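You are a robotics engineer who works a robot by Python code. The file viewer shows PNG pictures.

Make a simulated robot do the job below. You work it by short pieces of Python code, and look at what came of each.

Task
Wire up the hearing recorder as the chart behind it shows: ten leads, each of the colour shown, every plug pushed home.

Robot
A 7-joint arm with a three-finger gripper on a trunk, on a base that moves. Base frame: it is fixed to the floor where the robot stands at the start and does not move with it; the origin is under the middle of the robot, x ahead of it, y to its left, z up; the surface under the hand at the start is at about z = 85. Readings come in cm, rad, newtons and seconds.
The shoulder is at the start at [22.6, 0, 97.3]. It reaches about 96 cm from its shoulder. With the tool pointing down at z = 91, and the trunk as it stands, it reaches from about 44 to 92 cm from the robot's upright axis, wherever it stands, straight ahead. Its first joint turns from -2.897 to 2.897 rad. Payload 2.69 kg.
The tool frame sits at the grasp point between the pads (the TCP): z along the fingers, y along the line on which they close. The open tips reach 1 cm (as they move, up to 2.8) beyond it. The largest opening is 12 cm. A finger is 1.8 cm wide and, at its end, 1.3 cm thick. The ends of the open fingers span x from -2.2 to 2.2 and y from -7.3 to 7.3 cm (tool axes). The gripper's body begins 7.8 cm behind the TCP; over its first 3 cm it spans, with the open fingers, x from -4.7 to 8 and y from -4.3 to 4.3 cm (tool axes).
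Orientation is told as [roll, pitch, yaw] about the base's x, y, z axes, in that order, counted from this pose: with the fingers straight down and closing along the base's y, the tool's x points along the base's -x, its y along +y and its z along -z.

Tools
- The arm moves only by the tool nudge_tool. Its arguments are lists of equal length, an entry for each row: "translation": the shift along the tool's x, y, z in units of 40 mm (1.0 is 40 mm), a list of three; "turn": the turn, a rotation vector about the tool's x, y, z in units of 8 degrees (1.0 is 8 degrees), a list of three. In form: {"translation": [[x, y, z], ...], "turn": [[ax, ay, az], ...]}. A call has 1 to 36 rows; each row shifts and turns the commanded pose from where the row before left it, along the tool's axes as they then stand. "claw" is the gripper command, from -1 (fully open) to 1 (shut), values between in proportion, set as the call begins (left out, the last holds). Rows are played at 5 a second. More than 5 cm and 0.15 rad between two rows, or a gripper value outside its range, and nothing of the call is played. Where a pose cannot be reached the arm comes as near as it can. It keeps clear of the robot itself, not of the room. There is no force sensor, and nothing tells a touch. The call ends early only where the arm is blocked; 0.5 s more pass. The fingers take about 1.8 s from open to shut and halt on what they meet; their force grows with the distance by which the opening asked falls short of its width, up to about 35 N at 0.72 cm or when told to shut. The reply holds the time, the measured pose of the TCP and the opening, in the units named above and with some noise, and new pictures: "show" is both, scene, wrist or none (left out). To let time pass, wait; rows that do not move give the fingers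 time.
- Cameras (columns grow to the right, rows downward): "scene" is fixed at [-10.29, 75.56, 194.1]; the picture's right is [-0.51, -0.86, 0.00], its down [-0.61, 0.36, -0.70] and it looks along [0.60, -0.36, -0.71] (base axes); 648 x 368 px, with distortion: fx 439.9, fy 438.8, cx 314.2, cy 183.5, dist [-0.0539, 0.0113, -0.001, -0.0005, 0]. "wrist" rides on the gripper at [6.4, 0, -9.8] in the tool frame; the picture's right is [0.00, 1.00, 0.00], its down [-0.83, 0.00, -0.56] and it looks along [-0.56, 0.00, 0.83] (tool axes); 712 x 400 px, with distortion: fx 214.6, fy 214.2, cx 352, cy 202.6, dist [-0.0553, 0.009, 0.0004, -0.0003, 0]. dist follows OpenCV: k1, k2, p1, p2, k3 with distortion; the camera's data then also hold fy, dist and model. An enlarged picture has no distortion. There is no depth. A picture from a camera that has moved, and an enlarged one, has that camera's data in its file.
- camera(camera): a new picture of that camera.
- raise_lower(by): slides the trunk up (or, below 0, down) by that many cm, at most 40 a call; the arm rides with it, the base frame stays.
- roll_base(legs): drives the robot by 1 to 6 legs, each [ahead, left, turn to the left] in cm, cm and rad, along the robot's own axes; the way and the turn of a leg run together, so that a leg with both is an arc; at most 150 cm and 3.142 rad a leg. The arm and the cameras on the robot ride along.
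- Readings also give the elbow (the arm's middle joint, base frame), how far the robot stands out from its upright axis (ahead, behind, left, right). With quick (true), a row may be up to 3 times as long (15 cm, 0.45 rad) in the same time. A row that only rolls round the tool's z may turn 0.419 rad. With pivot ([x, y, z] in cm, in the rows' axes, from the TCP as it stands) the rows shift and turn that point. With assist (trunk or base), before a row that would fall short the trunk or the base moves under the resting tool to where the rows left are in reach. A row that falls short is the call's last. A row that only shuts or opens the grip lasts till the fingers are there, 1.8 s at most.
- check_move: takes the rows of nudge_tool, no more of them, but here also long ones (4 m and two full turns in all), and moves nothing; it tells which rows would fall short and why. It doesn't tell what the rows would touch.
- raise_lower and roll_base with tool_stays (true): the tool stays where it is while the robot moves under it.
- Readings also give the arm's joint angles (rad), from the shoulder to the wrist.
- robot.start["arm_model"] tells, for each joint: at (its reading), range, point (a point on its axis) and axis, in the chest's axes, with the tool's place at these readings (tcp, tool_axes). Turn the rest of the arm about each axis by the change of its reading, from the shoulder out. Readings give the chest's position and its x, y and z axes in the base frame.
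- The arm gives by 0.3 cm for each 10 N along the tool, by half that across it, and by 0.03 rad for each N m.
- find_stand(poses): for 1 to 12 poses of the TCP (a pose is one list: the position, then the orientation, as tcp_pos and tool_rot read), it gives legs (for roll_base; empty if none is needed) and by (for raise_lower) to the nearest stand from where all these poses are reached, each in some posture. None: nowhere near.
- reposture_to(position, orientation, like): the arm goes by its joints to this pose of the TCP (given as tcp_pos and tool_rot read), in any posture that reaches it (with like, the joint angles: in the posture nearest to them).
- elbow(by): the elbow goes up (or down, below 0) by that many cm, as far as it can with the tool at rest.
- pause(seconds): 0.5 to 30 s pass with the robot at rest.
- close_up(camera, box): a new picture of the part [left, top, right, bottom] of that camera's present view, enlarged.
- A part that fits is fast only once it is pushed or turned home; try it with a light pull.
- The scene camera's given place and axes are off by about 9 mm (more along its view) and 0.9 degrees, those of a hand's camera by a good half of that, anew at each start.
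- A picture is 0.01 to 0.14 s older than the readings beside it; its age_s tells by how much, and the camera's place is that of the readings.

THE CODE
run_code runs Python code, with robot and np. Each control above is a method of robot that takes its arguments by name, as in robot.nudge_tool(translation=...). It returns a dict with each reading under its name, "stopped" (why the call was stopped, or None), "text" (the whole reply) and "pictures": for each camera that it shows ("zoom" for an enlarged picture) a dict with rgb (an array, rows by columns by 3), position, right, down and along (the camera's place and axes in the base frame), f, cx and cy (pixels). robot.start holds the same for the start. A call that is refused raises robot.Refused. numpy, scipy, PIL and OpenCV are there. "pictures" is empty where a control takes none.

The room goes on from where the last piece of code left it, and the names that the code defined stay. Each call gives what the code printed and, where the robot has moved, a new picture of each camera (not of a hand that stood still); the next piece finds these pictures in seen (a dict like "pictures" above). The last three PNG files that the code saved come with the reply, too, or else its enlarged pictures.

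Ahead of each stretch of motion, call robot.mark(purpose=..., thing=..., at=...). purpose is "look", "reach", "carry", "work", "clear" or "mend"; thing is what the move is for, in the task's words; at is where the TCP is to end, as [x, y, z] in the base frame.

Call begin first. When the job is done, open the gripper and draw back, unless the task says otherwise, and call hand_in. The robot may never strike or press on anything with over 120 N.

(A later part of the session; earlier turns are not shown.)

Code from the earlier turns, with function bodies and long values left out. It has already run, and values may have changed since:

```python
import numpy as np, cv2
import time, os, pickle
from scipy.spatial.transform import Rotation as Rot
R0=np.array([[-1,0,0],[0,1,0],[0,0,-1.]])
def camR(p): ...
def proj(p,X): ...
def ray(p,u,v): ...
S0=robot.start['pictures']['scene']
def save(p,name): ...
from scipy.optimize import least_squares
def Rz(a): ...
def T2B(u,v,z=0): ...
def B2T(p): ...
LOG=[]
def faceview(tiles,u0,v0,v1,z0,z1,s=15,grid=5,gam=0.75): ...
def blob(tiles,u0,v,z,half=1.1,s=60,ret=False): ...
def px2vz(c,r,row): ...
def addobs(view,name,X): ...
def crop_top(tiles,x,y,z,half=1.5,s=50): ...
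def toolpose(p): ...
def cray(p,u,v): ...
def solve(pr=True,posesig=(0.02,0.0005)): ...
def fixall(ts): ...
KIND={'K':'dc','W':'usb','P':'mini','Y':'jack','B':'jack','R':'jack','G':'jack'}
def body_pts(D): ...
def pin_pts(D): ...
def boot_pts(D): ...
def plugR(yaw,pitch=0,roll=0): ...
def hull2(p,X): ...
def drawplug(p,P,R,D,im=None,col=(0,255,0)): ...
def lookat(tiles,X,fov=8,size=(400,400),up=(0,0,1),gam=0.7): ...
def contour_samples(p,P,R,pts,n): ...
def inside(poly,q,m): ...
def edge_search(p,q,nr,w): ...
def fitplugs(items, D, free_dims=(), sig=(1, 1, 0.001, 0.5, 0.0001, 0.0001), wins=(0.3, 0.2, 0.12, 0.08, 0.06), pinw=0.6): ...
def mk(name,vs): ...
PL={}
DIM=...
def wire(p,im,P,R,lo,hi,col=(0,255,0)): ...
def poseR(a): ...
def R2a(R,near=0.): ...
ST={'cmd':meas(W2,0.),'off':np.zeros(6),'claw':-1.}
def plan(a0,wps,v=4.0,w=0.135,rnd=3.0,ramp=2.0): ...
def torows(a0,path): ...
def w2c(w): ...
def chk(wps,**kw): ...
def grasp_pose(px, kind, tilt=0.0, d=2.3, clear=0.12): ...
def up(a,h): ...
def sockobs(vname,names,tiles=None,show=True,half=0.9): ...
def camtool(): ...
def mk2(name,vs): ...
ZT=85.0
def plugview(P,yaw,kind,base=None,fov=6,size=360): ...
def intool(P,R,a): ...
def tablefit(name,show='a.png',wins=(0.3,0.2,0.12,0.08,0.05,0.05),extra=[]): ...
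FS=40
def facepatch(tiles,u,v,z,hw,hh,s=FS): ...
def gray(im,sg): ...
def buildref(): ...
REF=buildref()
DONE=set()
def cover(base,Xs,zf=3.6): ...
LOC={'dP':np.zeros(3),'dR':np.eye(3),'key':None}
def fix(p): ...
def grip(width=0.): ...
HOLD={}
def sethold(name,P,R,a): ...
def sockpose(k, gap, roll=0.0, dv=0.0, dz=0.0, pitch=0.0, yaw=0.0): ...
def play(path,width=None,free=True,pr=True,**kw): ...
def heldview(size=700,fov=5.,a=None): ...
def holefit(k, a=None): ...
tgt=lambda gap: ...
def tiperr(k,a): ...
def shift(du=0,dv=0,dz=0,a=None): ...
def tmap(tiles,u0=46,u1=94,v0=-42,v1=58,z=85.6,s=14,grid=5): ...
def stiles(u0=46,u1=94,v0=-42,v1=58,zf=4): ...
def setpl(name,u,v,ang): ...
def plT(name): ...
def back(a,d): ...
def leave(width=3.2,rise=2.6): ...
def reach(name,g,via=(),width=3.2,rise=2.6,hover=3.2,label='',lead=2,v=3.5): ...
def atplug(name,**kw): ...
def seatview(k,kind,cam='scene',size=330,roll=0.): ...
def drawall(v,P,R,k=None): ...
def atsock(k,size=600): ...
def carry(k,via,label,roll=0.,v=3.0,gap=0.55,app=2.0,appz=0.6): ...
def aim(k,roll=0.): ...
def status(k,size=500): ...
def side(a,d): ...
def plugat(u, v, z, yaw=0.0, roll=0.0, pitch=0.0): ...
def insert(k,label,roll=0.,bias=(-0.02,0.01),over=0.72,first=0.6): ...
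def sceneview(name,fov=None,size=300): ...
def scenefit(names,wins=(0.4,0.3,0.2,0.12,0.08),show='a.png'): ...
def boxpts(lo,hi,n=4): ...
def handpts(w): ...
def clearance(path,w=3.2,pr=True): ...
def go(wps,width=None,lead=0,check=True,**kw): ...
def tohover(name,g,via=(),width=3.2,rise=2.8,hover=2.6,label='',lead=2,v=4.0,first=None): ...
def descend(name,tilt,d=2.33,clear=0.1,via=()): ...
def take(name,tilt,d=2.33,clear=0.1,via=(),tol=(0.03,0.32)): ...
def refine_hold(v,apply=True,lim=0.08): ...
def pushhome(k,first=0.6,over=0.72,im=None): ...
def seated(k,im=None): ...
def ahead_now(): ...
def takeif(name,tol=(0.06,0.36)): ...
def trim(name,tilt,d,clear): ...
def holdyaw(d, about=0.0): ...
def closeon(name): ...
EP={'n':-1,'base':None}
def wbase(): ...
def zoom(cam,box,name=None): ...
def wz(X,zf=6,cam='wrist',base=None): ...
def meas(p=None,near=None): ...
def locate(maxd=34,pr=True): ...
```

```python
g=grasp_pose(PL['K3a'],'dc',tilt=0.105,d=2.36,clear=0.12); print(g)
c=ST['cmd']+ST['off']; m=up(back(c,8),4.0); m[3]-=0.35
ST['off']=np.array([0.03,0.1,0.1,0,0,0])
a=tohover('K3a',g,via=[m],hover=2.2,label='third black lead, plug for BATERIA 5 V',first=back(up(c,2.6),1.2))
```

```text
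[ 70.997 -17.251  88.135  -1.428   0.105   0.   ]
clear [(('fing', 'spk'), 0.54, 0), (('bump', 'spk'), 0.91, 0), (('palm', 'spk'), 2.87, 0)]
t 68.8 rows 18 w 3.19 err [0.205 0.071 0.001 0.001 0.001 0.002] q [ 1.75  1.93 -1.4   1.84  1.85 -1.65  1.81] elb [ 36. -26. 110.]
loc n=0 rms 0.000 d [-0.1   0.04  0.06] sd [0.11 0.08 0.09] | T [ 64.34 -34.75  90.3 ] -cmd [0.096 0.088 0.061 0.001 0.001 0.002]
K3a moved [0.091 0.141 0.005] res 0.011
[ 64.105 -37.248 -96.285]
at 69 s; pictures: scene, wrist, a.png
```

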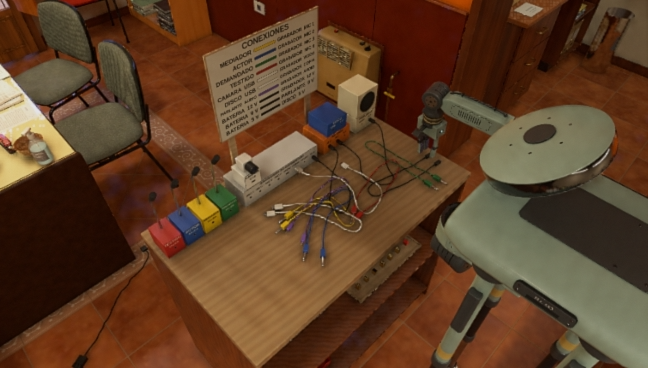

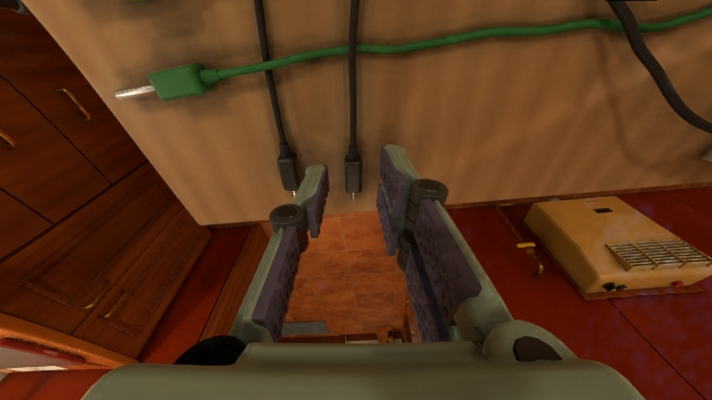

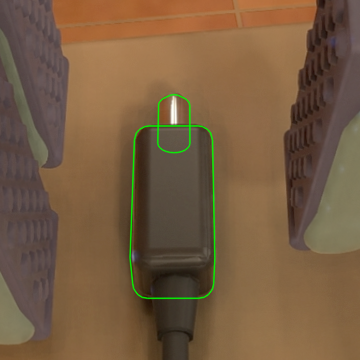

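```python
ZTIP=2.88
def force_height():
    # the lowest finger corner rests on the table: set the located pose's height from that
    a=ST['loc']; Rt=poseR(a); lo=min((a[:3]+Rt@np.array([x,y,ZTIP]))[2] for x,y in((2.2,2.2),(-2.2,2.2),(0.9,-2.2),(-0.9,-2.2)))
    LOC['dP']=LOC['dP']+[0,0,ZT-lo]; a[2]+=ZT-lo; print('height set by touch, change %.3f'%(ZT-lo))
def atplug(name,touch=False,**kw):
    a=locate()
    if touch and len(LOC['M'])<3: force_height(); a=ST['loc']
    P,R=tablefit(name,**kw); p,Rr=intool(P,R,a); ST['pl']=(P,R)
    print('plug in tool',p,'yaw',Rot.from_matrix(R0.T@Rr).as_euler('ZYX')[0].round(3)); return a
def descend(name,tilt,d=2.36,clear=0.1,via=()):
    g=grasp_pose(PL[name],KIND[name[0]],tilt=tilt,d=d,clear=clear); ST['off']=np.r_[(ST['loc']-ST['cmd'])[:3],0,0,0]
    go(list(via)+[g],v=1.2,ramp=1.3); return atplug(name,touch=clear<0.0)
def closeon(name):
    P,R=ST['pl']; a0=ST['loc'].copy(); n0=len(LOC['M'])
    sethold(name,P,R,a0); v,_,_=heldview(size=500); o,dxa=refine_hold(v,False)
    grip(0.); a=locate(pr=False); good=n0>=3 and len(LOC['M'])>=3
    if good: sethold(name,P,R,a); print('hand moved',(a-a0)[:3])
    HOLD['p'][1]=-0.02; x=HOLD['R'][:,0].copy(); x[1]=0; x/=np.linalg.norm(x); y=np.array([0,1.,0]); HOLD['R']=np.c_[x,y,np.cross(x,y)]
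    v,P,R=heldview(size=500); o,dx=refine_hold(v,False)
    if not good and abs(dx-dxa)<0.25:
        e=R.T@(P-v['position']); dz=(dx-dxa)*abs(e[2])/e[0]; HOLD['p']=HOLD['p']+HOLD['R'][:,2]*dz; print('plug rose in the hand by %.3f'%dz)
        v,P,R=heldview(size=500); o,dx=refine_hold(v,False)
    HOLD['dx0']=dx; save(np.hstack([v['rgb'],drawall(v,P,R)]),'a.png'); return a
def take(name,tilt,d=2.38,clear=0.1,via=(),tol=(0.06,0.4)):
    descend(name,tilt,d,clear,via); return takeif(name,tol)
take('K3a',0.105,d=2.42,clear=-0.05)
```

```text
clear []
t 69.9 rows 4 w 3.15 err [ 0.139 -0.107  0.18  -0.004  0.001  0.003] q [ 1.75  1.9  -1.44  1.87  1.82 -1.62  1.83] elb [ 36. -26. 109.]
loc n=0 rms 0.000 d [ 0.01  0.12 -0.07] sd [0.08 0.11 0.09] | T [ 64.4  -34.63  88.01] -cmd [ 0.113  0.015  0.107 -0.004  0.001  0.003]
height set by touch, change 0.077
K3a moved [-0.013 -0.016  0.003] res 0.009
plug in tool [-2.38  -0.02   2.706] yaw 0.007
ahead 0.17 lowest corner 0.07
hold [-2.38  -0.02   2.706] ypr [ 0.007  0.106 -0.002]
pin dy [np.float64(-0.004)] body front dx 0.034
t 70.8 width 1.34 None
pin dy [np.float64(-0.19)] body front dx 0.166
plug rose in the hand by 0.148
pin dy [np.float64(0.006)] body front dx 0.018
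at 71 s; pictures: scene, wrist, a.png
```

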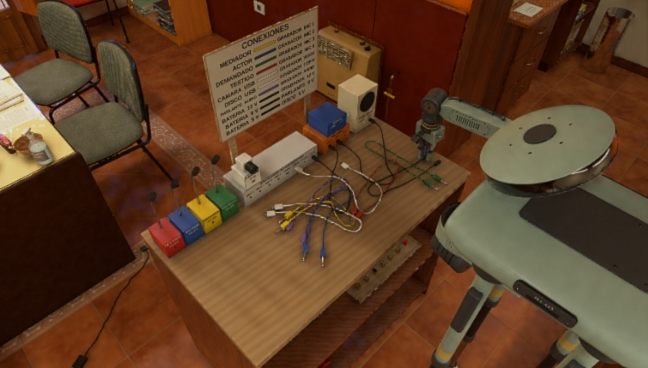

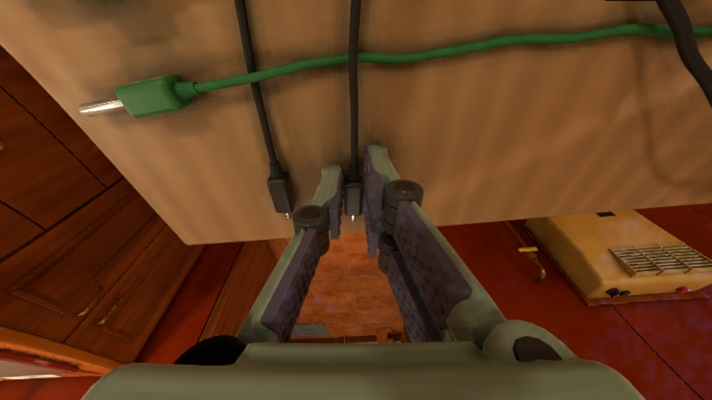

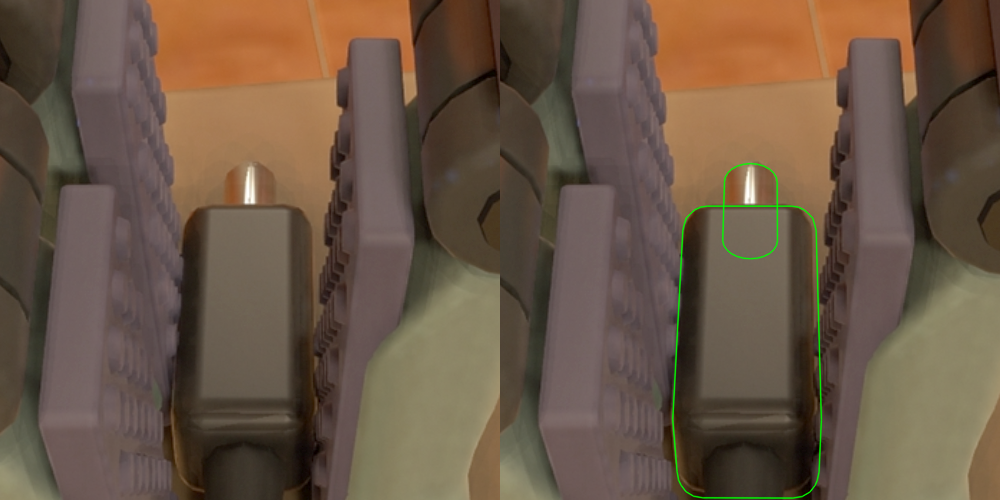

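```python
HOLD['p']=HOLD['p']-HOLD['R'][:,2]*0.06+HOLD['R'][:,0]*0.055
ST['off']=np.array([0.05,0.08,0.02,0,0,0])
a=carry('B5',[plugat(65,-36.5,89.5,-92),plugat(76,-32,95,-55),plugat(86,-22.5,92,-8)],'third black lead, plug for BATERIA 5 V',v=3.6)
refine_hold(ST['v'],False)
```

```text
clear [(('bump', 'disc'), 1.23, 17), (('fing', 'bat'), 1.73, 17), (('fing', 'disc'), 2.1, 17)]
t 74.9 rows 18 w 1.34 err [ 0.012 -0.015 -0.006 -0.003 -0.    -0.002] q [ 1.08  1.79 -1.4   1.4   1.72 -1.68  0.35] elb [ 57. -15. 106.]
loc n=12 rms 0.015 d [0.04 0.07 0.02] sd [0.02 0.02 0.02] | T [ 87.35 -20.36  90.46] -cmd [ 0.035  0.075  0.021 -0.002 -0.    -0.001]
hole [0.035 0.02  0.001 0.003] tip [-0.566 -0.012  0.   ]
pin dy [np.float64(-0.022)] body front dx 0.01
at 75 s; pictures: scene, wrist, a.png
```

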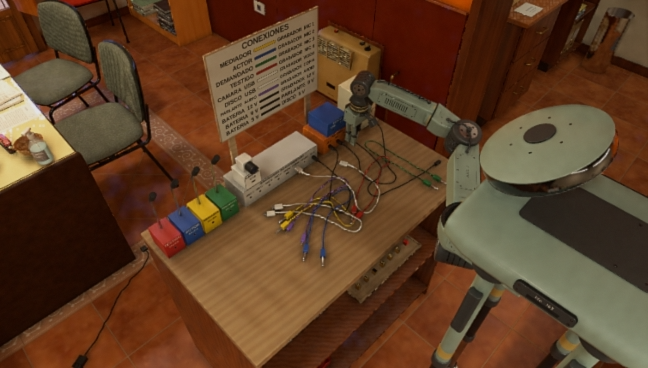

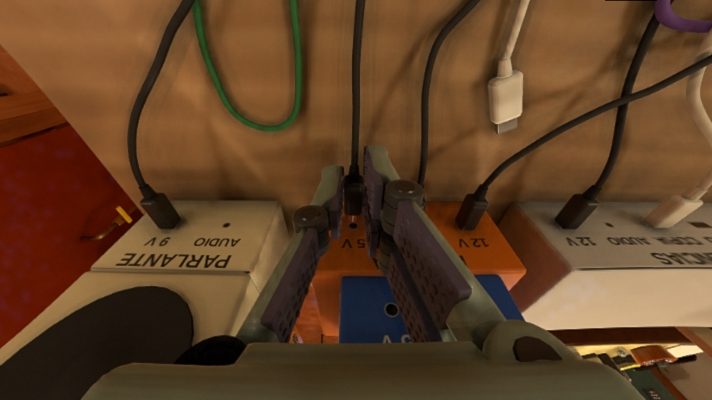

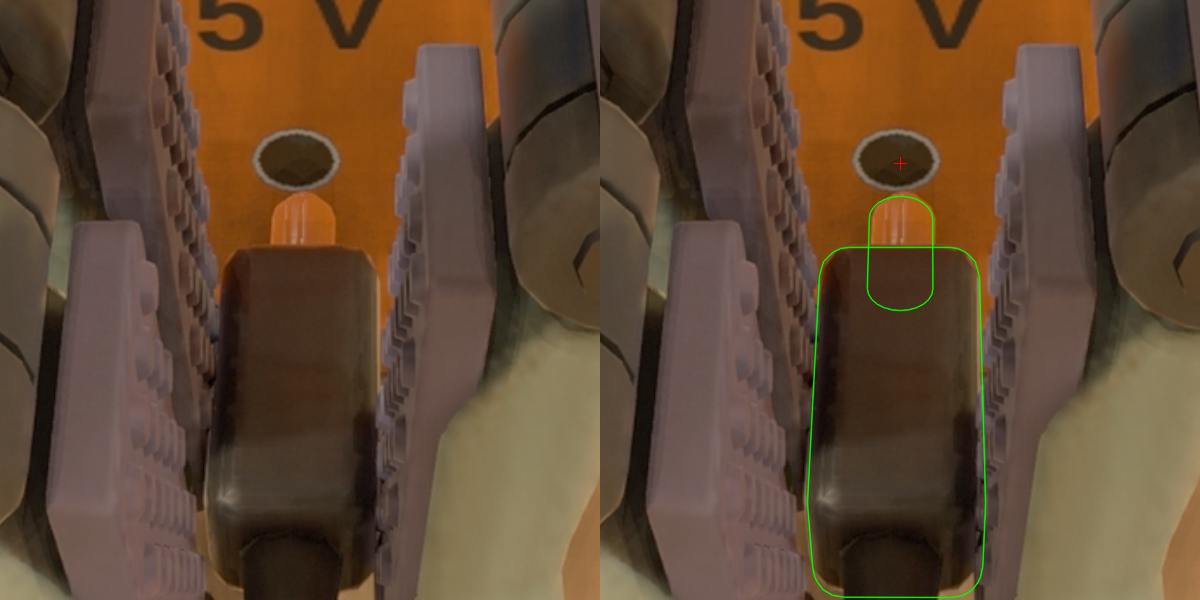

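```python
refine_hold(ST['v'])
insert('B5','black plug into BATERIA 5 V')
save(tmap(stiles(46,94,-42,32,zf=5),46,94,-42,32,s=18),'b.png')
```

```text
pin dy [np.float64(-0.022)] body front dx 0.01
trim v 0.069 z 0.019
pin dy [np.float64(-0.022)] body front dx -0.002
entered [0.33  0.054 0.066] +dx 0.31
t 77.7 rows 7 w 1.34 err [ 0.187 -0.035  0.018  0.001 -0.003 -0.002] q [ 1.04  1.8  -1.41  1.33  1.72 -1.68  0.32] elb [ 58. -14. 106.]
loc n=8 rms 0.013 d [-0.1   0.19  0.04] sd [0.02 0.03 0.02] | T [ 88.77 -20.29  90.53] -cmd [ 0.053  0.109  0.064 -0.002 -0.003 -0.001]
pin dy [np.float64(0.132)] body front dx -0.002
tip [0.85  0.045 0.064] gap to face 0.044
at 78 s; pictures: scene, wrist, a.png, b.png
```

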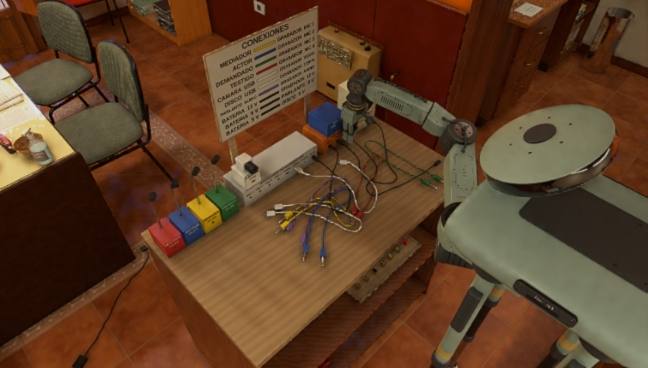

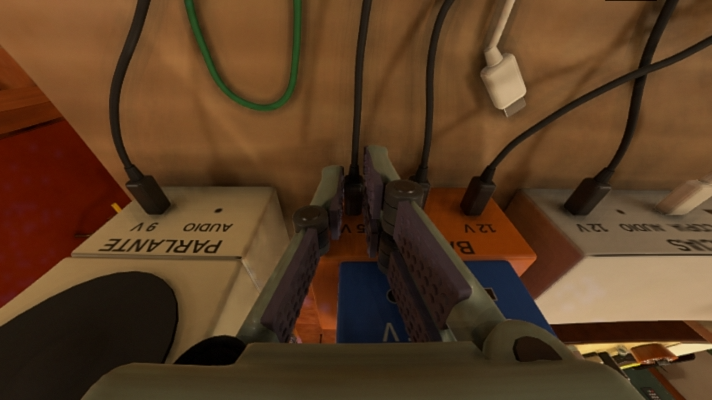

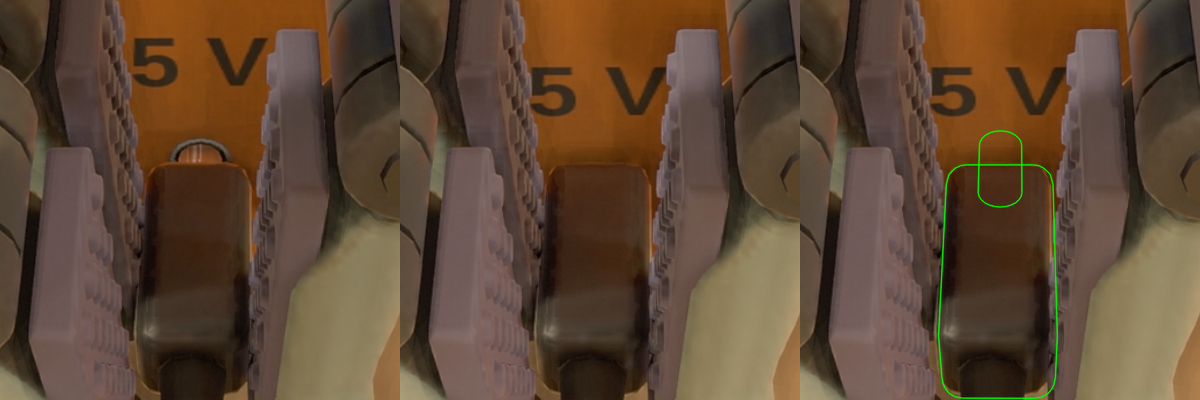

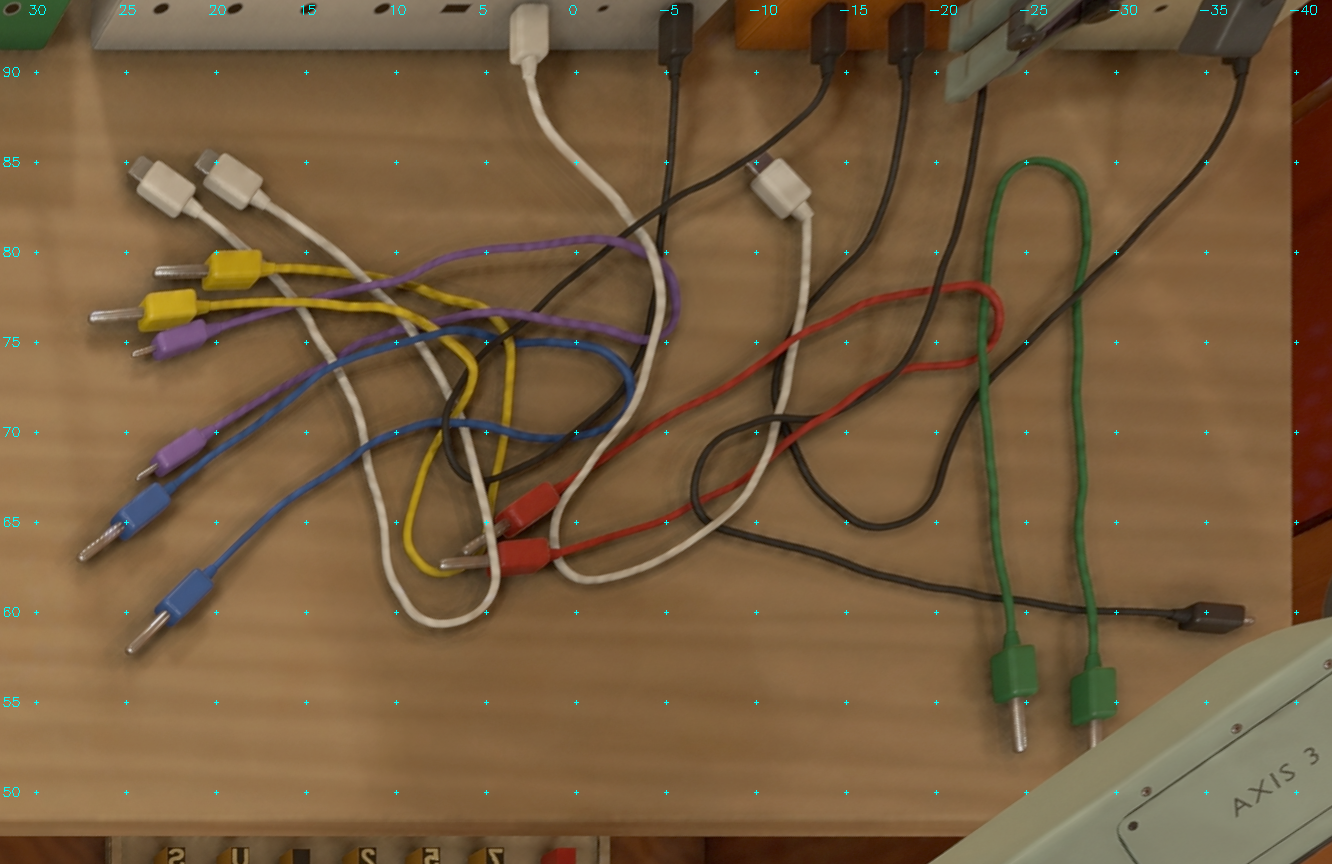

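```python
def pose6(name):
    x=PL[name]; D=DIM[KIND[name[0]]]; return np.array([x[0],x[1],ZT+D['H']/2+x[2]]),plugR(*x[3:])
def twoviews(name,size=420,fov=None):
    P,R=pose6(name); D=DIM[KIND[name[0]]]; c=P+(D['pl']-D['L'])/2*R[:,0]; f=fov or (8.5 if D['pl']>2 else 6.5); u_=R[:,0]+[0,0,1]
    return [lookat([wz(c,4)],c,f,(size,size),up=u_),lookat([wz(c,6,cam='scene')],c,f,(size,size),up=u_)]
def triang(vs,uvs):
    A=np.zeros((3,3));b=np.zeros(3)
    for v,uv in zip(vs,uvs):
        d=ray(v,*uv); M=np.eye(3)-np.outer(d,d); A+=M; b+=M@v['position']
    X=np.linalg.solve(A,b); return X,[float(np.linalg.norm(np.cross(X-v['position'],ray(v,*uv)))) for v,uv in zip(vs,uvs)]
setpl('W2b',84.3,-10.3,35); vs=twoviews('W2b',600,8)
save(np.hstack([v['rgb'] for v in vs]),'a.png')
```

```text
at 78 s; pictures: a.png
```

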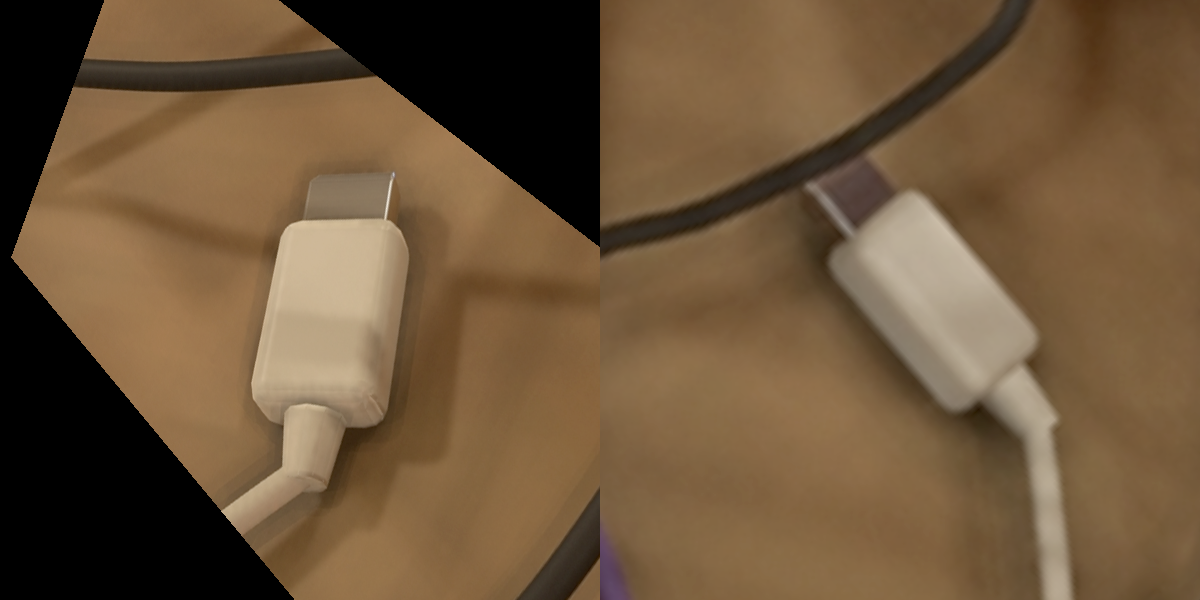

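```python
def fit6(name,vs=None,wins=(0.4,0.3,0.2,0.12,0.08,0.06),sig=(1,1,0.5,0.5,0.3,0.3),show='a.png'):
    vs=twoviews(name) if vs is None else vs; D=DIM[KIND[name[0]]]
    DD,xs,poses,e=fitplugs([[vs,tuple(PL[name])]],D,(),sig=sig,wins=wins); PL[name]=xs[0]
    print(name,plT(name),'dz %.2f pitch %.3f roll %.3f res %.3f'%(xs[0][2],xs[0][4],xs[0][5],e))
    im=np.hstack([drawplug(v,*poses[0],D) for v in vs])
    if show: save(im,show)
    return im
X,e=triang(vs,[(352,178),(838-600,172)]); print(B2T(X),e)
X2,e=triang(vs,[(305,480),(1040-600,432)]); print(B2T(X2),e)
d=B2T(X-X2); ang=np.degrees(np.arctan2(d[1],d[0])); f=B2T(X)-0.85*d/np.linalg.norm(d); setpl('W2b',f[0],f[1],ang)
im=fit6('W2b')
```

```text
[85.185 -9.984 85.667] [0.00498573266810887, 0.004985732668096918]
[ 81.957 -12.959  85.458] [0.01605296058214364, 0.016052960582122792]
W2b [ 84.634 -10.489  42.926] dz -0.02 pitch -0.010 roll -0.006 res 0.010
at 78 s; pictures: a.png
```

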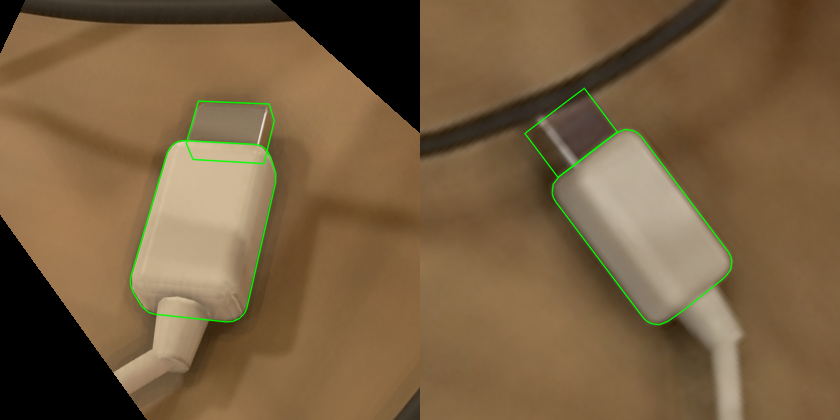

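```python
PL['W2b'][[2,4,5]]=0
g=grasp_pose(PL['W2b'],'usb',tilt=0.05,d=2.4,clear=0.12); print(g)
c=ST['cmd']+ST['off']; ST['off']=np.array([0.03,0.08,0.06,0,0,0])
robot.mark(purpose='reach',thing='white lead, plug for DISCO USB',at=g[:3].tolist())
go([back(up(c,2.6),0.8),up(back(g,1.2),5.2),up(back(g,1.2),0.7),g],width=2.9,lead=2,v=[2,3,1.6,0.8],ramp=1.4)
atplug('W2b'); print(ahead_now())
```

```text
[83.162  9.216 88.026  1.006  0.05   0.   ]
clear [(('fing', 'bat'), 0.57, 0), (('fing', 'disc'), 0.91, 0), (('bump', 'disc'), 1.82, 0)]
t 81.3 rows 15 w 2.93 err [ 0.168 -0.168  0.286 -0.004 -0.006 -0.001] q [ 1.08  1.74 -1.36  1.64  1.76 -1.72 -0.16] elb [ 57. -16. 104.]
loc n=5 rms 0.012 d [-0.06  0.21  0.03] sd [0.04 0.03 0.03] | T [ 82.79 -12.3   88.28] -cmd [ 0.067  0.004  0.314 -0.005 -0.006 -0.002]
W2b moved [-0.028 -0.132  0.07 ] res 0.004
plug in tool [-2.334  0.044  2.885] yaw 0.076
(0.14227863664740253, 0.3869670883300387)
at 81 s; pictures: scene, wrist, a.png
```

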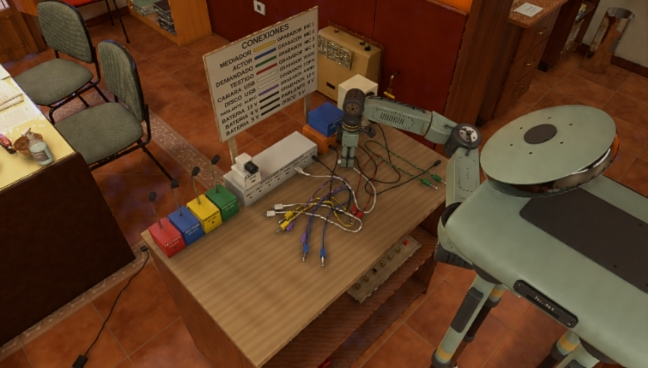

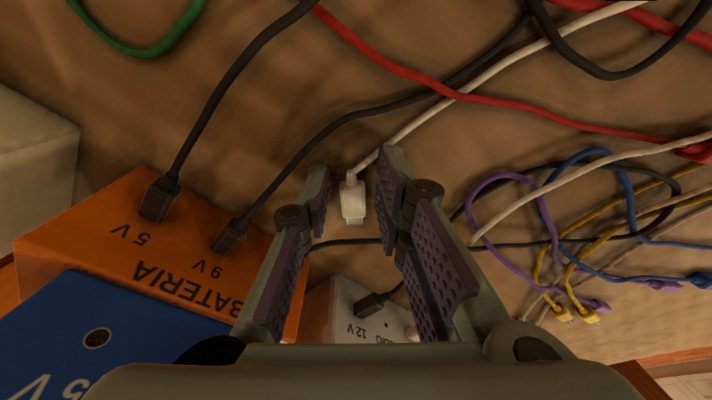

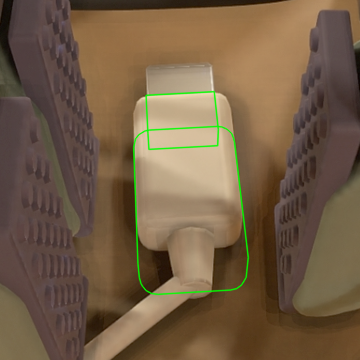

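```python
x=PL['W2b']; x[:2]+=0.8*plugR(x[3])[:2,0]; x[3]-=0.05
tablefit('W2b',show='b.png'); print(plT('W2b'))
```

```text
W2b moved [-0.02  -0.058  0.043] res 0.004
[ 85.085 -10.076  46.576]
at 81 s; pictures: b.png
```

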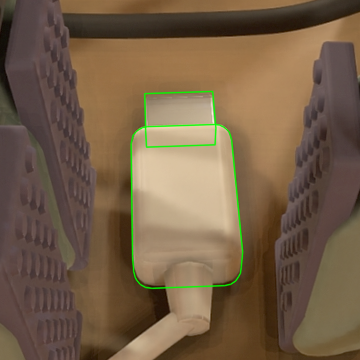

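```python
g=grasp_pose(PL['W2b'],'usb',tilt=0.05,d=2.33,clear=0.12)
ST['off']=np.array([0.05,0.03,0.06,0,0,0])
robot.mark(purpose='mend',thing='white lead, plug for DISCO USB',at=g[:3].tolist())
c=ST['cmd']+ST['off']
play(np.array([up(c,0.75),up(g,0.75),up(g,0.3),g])-ST['off'])
atplug('W2b'); print(ahead_now())
```

```text
t 82.4 rows 4 w 2.88 err [ 0.2   -0.085  0.132  0.006 -0.001  0.001] q [ 1.06  1.73 -1.35  1.62  1.75 -1.73 -0.22] elb [ 57. -15. 104.]
loc n=5 rms 0.012 d [-0.11  0.24  0.09] sd [0.04 0.03 0.03] | T [ 83.41 -11.8   88.18] -cmd [ 0.059  0.103  0.215  0.003 -0.001 -0.   ]
W2b moved [0.066 0.148 0.033] res 0.009
plug in tool [-2.428 -0.021  2.804] yaw 0.03
(0.22979725938548548, 0.27717085189453883)
at 82 s; pictures: scene, wrist, a.png
```

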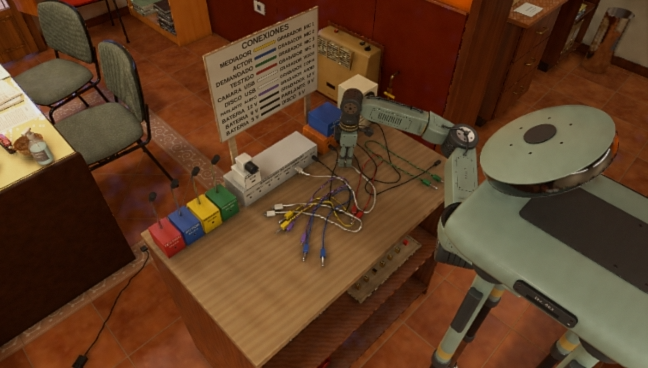

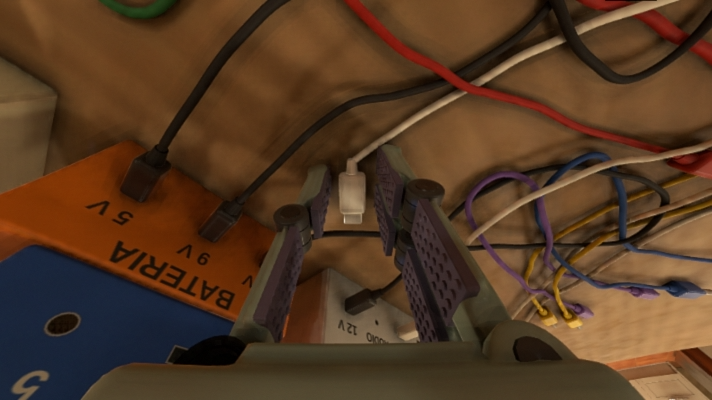

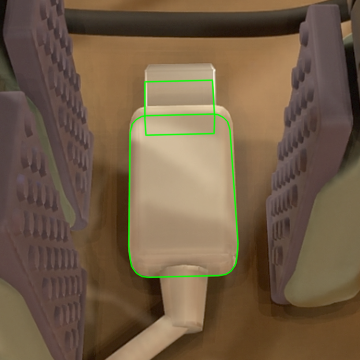

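```python
x=PL['W2b']; x[4]=0.15; x[2]=0.35
vs=twoviews('W2b',700,8)
fit6('W2b',vs[:1],sig=(1,1,0.5,0.5,0.3,0.02),show='b.png')
save(np.hstack([v['rgb'] for v in vs]),'a.png')
```

```text
W2b [ 85.128 -10.046  47.909] dz 0.47 pitch 0.168 roll 0.000 res 0.003
at 82 s; pictures: b.png, a.png
```

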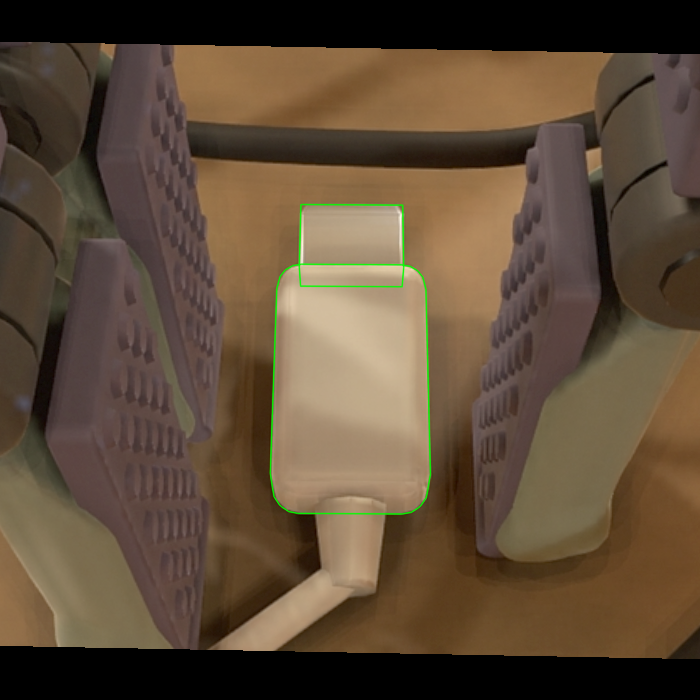

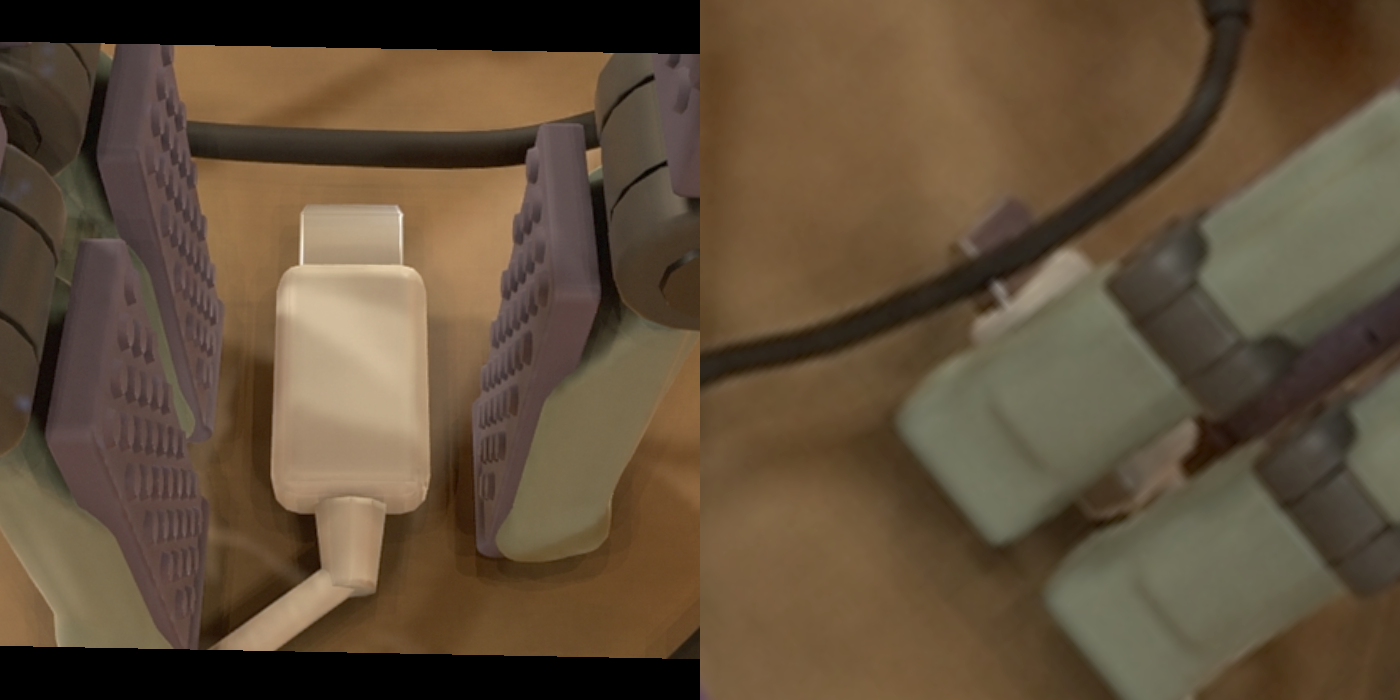

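```python
x=PL['W2b']; x[[2,4,5]]=0
g=side(grasp_pose(x,'usb',tilt=0.04,d=2.3,clear=0.12),0.55)
c=ST['cmd']+ST['off']
play(np.array([up(c,0.8),up(g,0.8),up(g,0.3),g])-ST['off'])
atplug('W2b'); print(ahead_now())
x0=PL['W2b'].copy(); fit6('W2b',twoviews('W2b',500,7)[:1],sig=(1,1,0.5,0.5,0.3,0.02),wins=(0.2,0.12,0.08,0.06),show='b.png'); PL['W2b']=x0
```

```text
t 83.6 rows 4 w 2.88 err [ 0.088 -0.013 -0.013 -0.002  0.001  0.002] q [ 1.06  1.73 -1.36  1.63  1.76 -1.73 -0.23] elb [ 57. -15. 104.]
loc n=5 rms 0.013 d [-0.06  0.12 -0.01] sd [0.04 0.03 0.03] | T [ 83.08 -11.42  87.92] -cmd [ 0.015  0.067 -0.03  -0.004 -0.     0.001]
W2b moved [ 0.034  0.063 -0.021] res 0.005
plug in tool [-2.371 -0.593  2.511] yaw -0.018
(0.17214237982865446, 0.030610396683542263)
W2b [85.177 -9.998 46.62 ] dz -0.08 pitch -0.045 roll -0.002 res 0.002
at 84 s; pictures: scene, wrist, a.png, b.png
```

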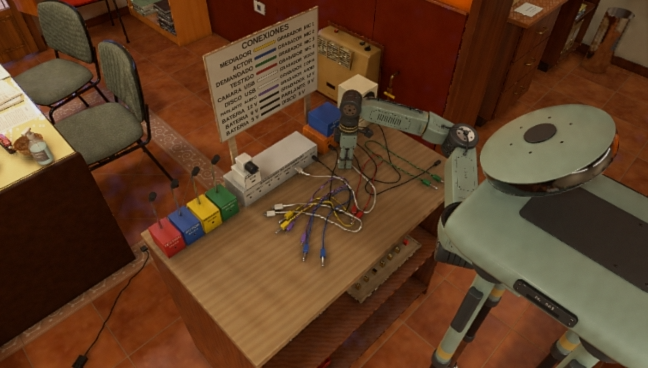

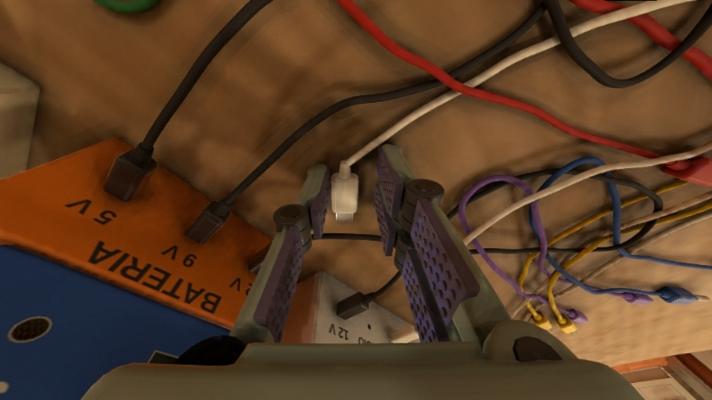

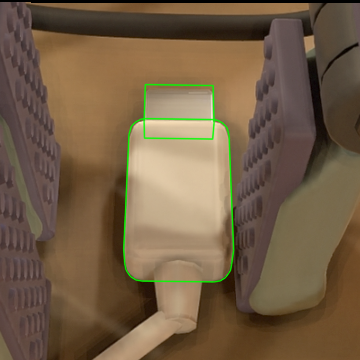

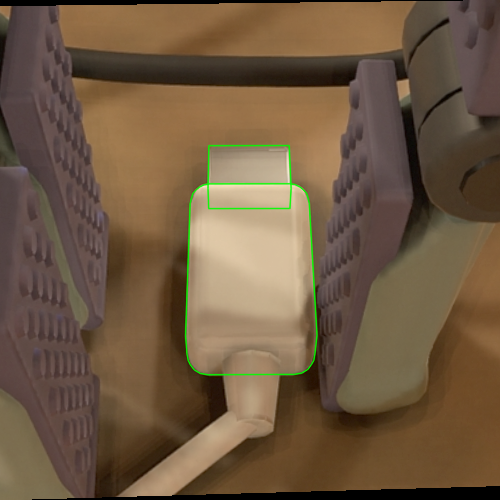

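```python
closeon('W2b')
def handfit(size=600,sig=(1,1,0.3,0.1,0.3,1e-3),show='b.png'):
    v,P,R=heldview(size=size,fov=6); D=HOLD['D']; y,p_,r_=Rot.from_matrix(R).as_euler('ZYX'); x0=np.array([P[0],P[1],P[2]-ZT-D['H']/2,y,-p_,r_])
    DD,xs,poses,e=fitplugs([[[v],tuple(x0)]],D,(),sig=sig,wins=(0.15,0.1,0.06,0.04))
    print('in-hand fit: shift',R.T@(poses[0][0]-P),'yaw,pitch,roll change',(xs[0]-x0)[3:],'res %.3f'%e); save(drawplug(v,*poses[0],D),show); return poses[0]
handfit()
```

```text
hold [-2.371 -0.593  2.511] ypr [-0.018  0.04  -0.002]
pin dy [np.float64(0.004)] body front dx -0.038
t 84.6 width 1.72 None
hold [-2.369 -0.588  2.5  ] ypr [-0.018  0.039 -0.002]
hand moved [ 0.007  0.001 -0.009]
pin dy [np.float64(0.02)] body front dx 0.046
in-hand fit: shift [ 0.099  0.014 -0.104] yaw,pitch,roll change [-0.005 -0.04  -0.   ] res 0.004
at 85 s; pictures: scene, wrist, a.png, b.png
```

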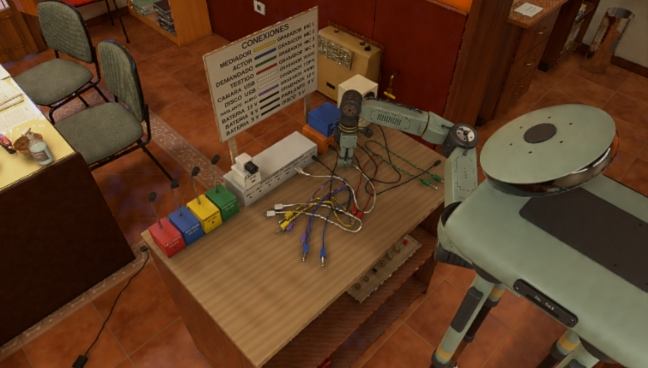

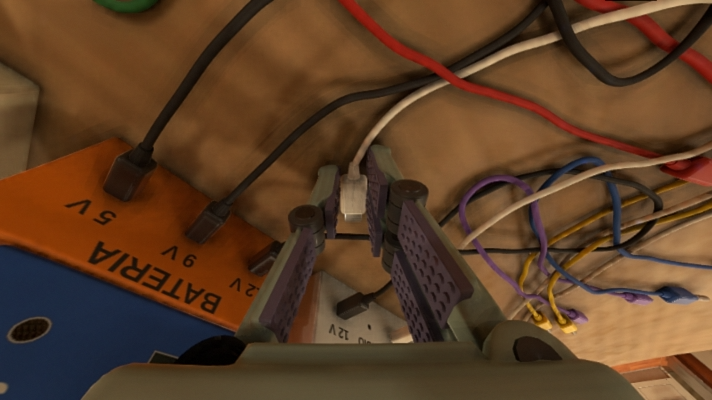

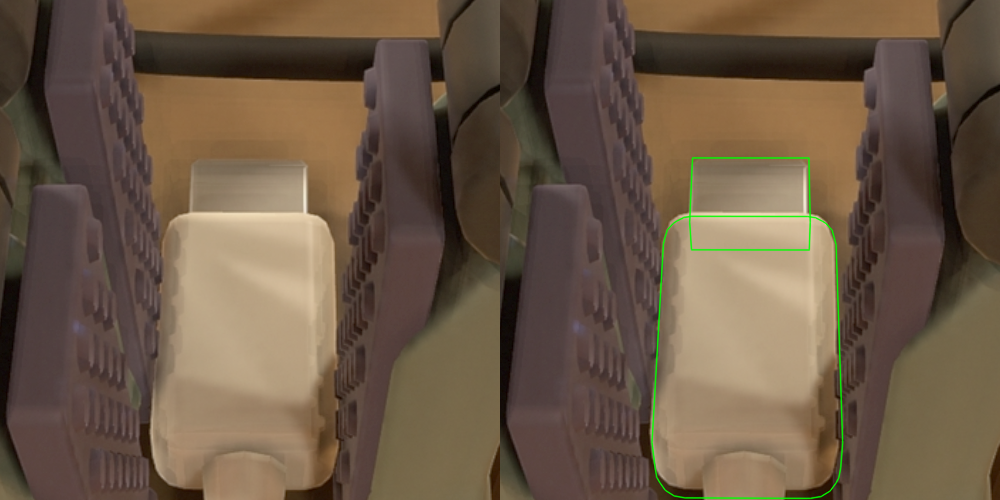

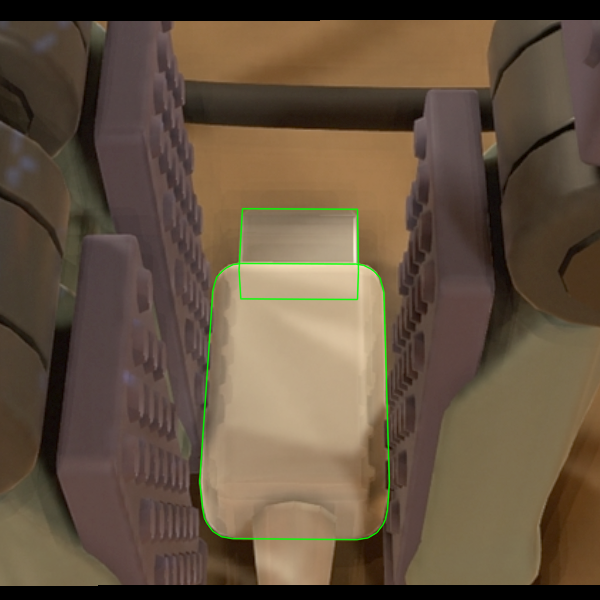

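```python
HOLD['p']=HOLD['p']+HOLD['R'][:,0]*0.04; HOLD['dx0']=0.01
c=ST['cmd']+ST['off']; ST['off']=np.array([0.04,0.07,0.03,0,0,0])
a=carry('DU',[up(back(c,1.4),0.9),plugat(84.3,-11,90,35),plugat(86,-13,94,8)],'white lead, plug for DISCO USB',app=1.6,appz=0.1)
refine_hold(ST['v'],False)
```

```text
clear [(('fing', 'disc'), 1.59, 9), (('fing', 'bat'), 2.37, 9), (('palm', 'disc'), 4.09, 0)]
t 87.1 rows 10 w 1.72 err [ 0.045 -0.06  -0.056  0.001 -0.001 -0.006] q [ 0.94  1.91 -1.38  1.3   1.83 -1.8   0.43] elb [ 59. -10. 110.]
loc n=19 rms 0.015 d [-0.03  0.18  0.1 ] sd [0.03 0.01 0.02] | T [ 87.63 -13.91  96.73] -cmd [-0.021  0.114  0.051 -0.     0.001 -0.005]
hole [0.051 0.008 0.003 0.003] tip [-0.596  0.047  0.024]
pin dy [np.float64(0.006)] body front dx 0.006
at 87 s; pictures: scene, wrist, a.png
```

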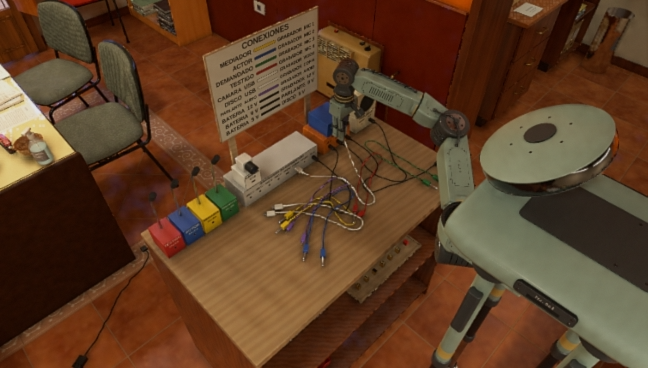

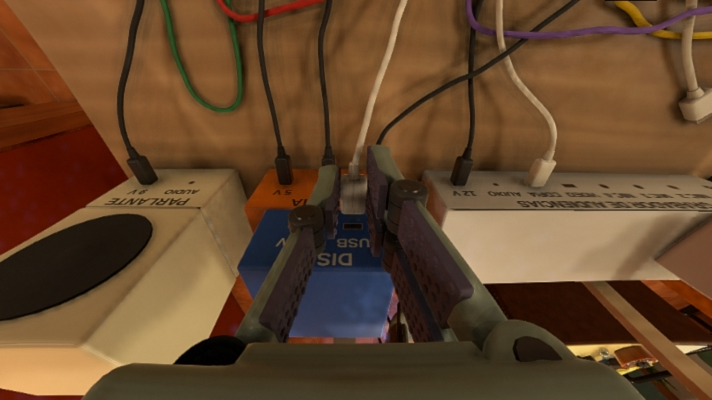

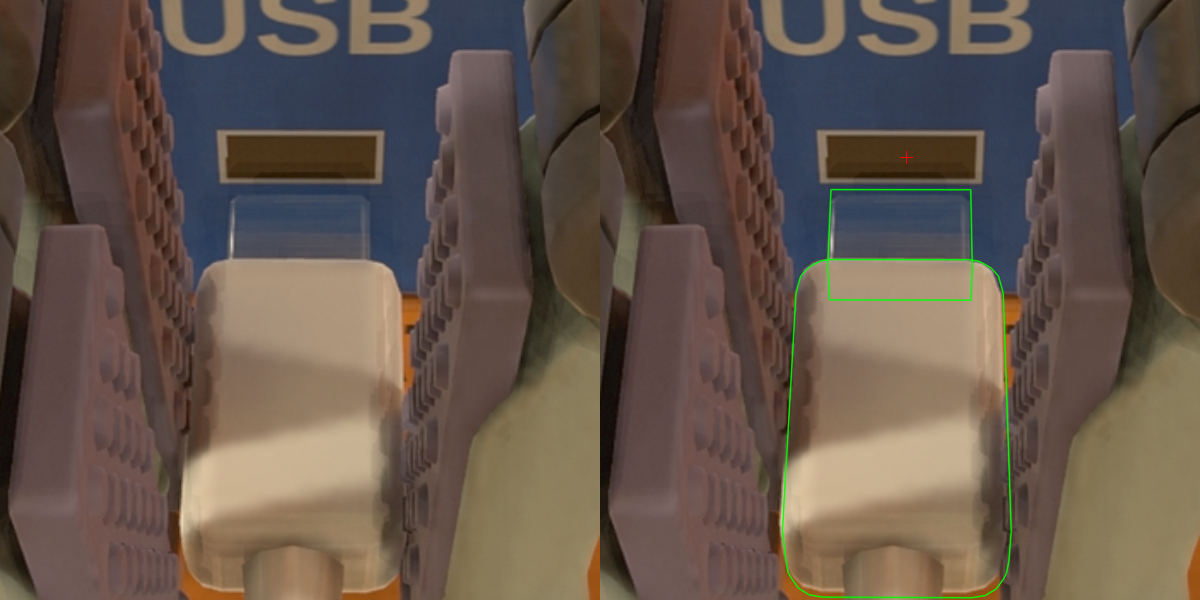

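```python
refine_hold(ST['v'])
insert('DU','white plug into DISCO USB',bias=(-0.02,0.02))
save(tmap(stiles(46,94,-42,32,zf=5),46,94,-42,32,s=18),'b.png')
```

```text
pin dy [np.float64(0.006)] body front dx 0.006
trim v -0.002 z -0.016
pin dy [np.float64(-0.062)] body front dx 0.03
entered [0.326 0.061 0.051] +dx 0.35
t 89.8 rows 7 w 1.72 err [ 0.096 -0.092  0.089  0.003 -0.003 -0.003] q [ 0.89  1.9  -1.38  1.23  1.82 -1.81  0.4 ] elb [ 60.  -9. 110.]
loc n=17 rms 0.015 d [-0.03  0.24 -0.02] sd [0.04 0.02 0.02] | T [ 89.01 -13.93  96.77] -cmd [ 0.029  0.141  0.086  0.002 -0.    -0.002]
pin dy [np.float64(0.128)] body front dx 0.034
tip [0.783 0.058 0.058] gap to face -0.013
at 90 s; pictures: scene, wrist, a.png, b.png
```

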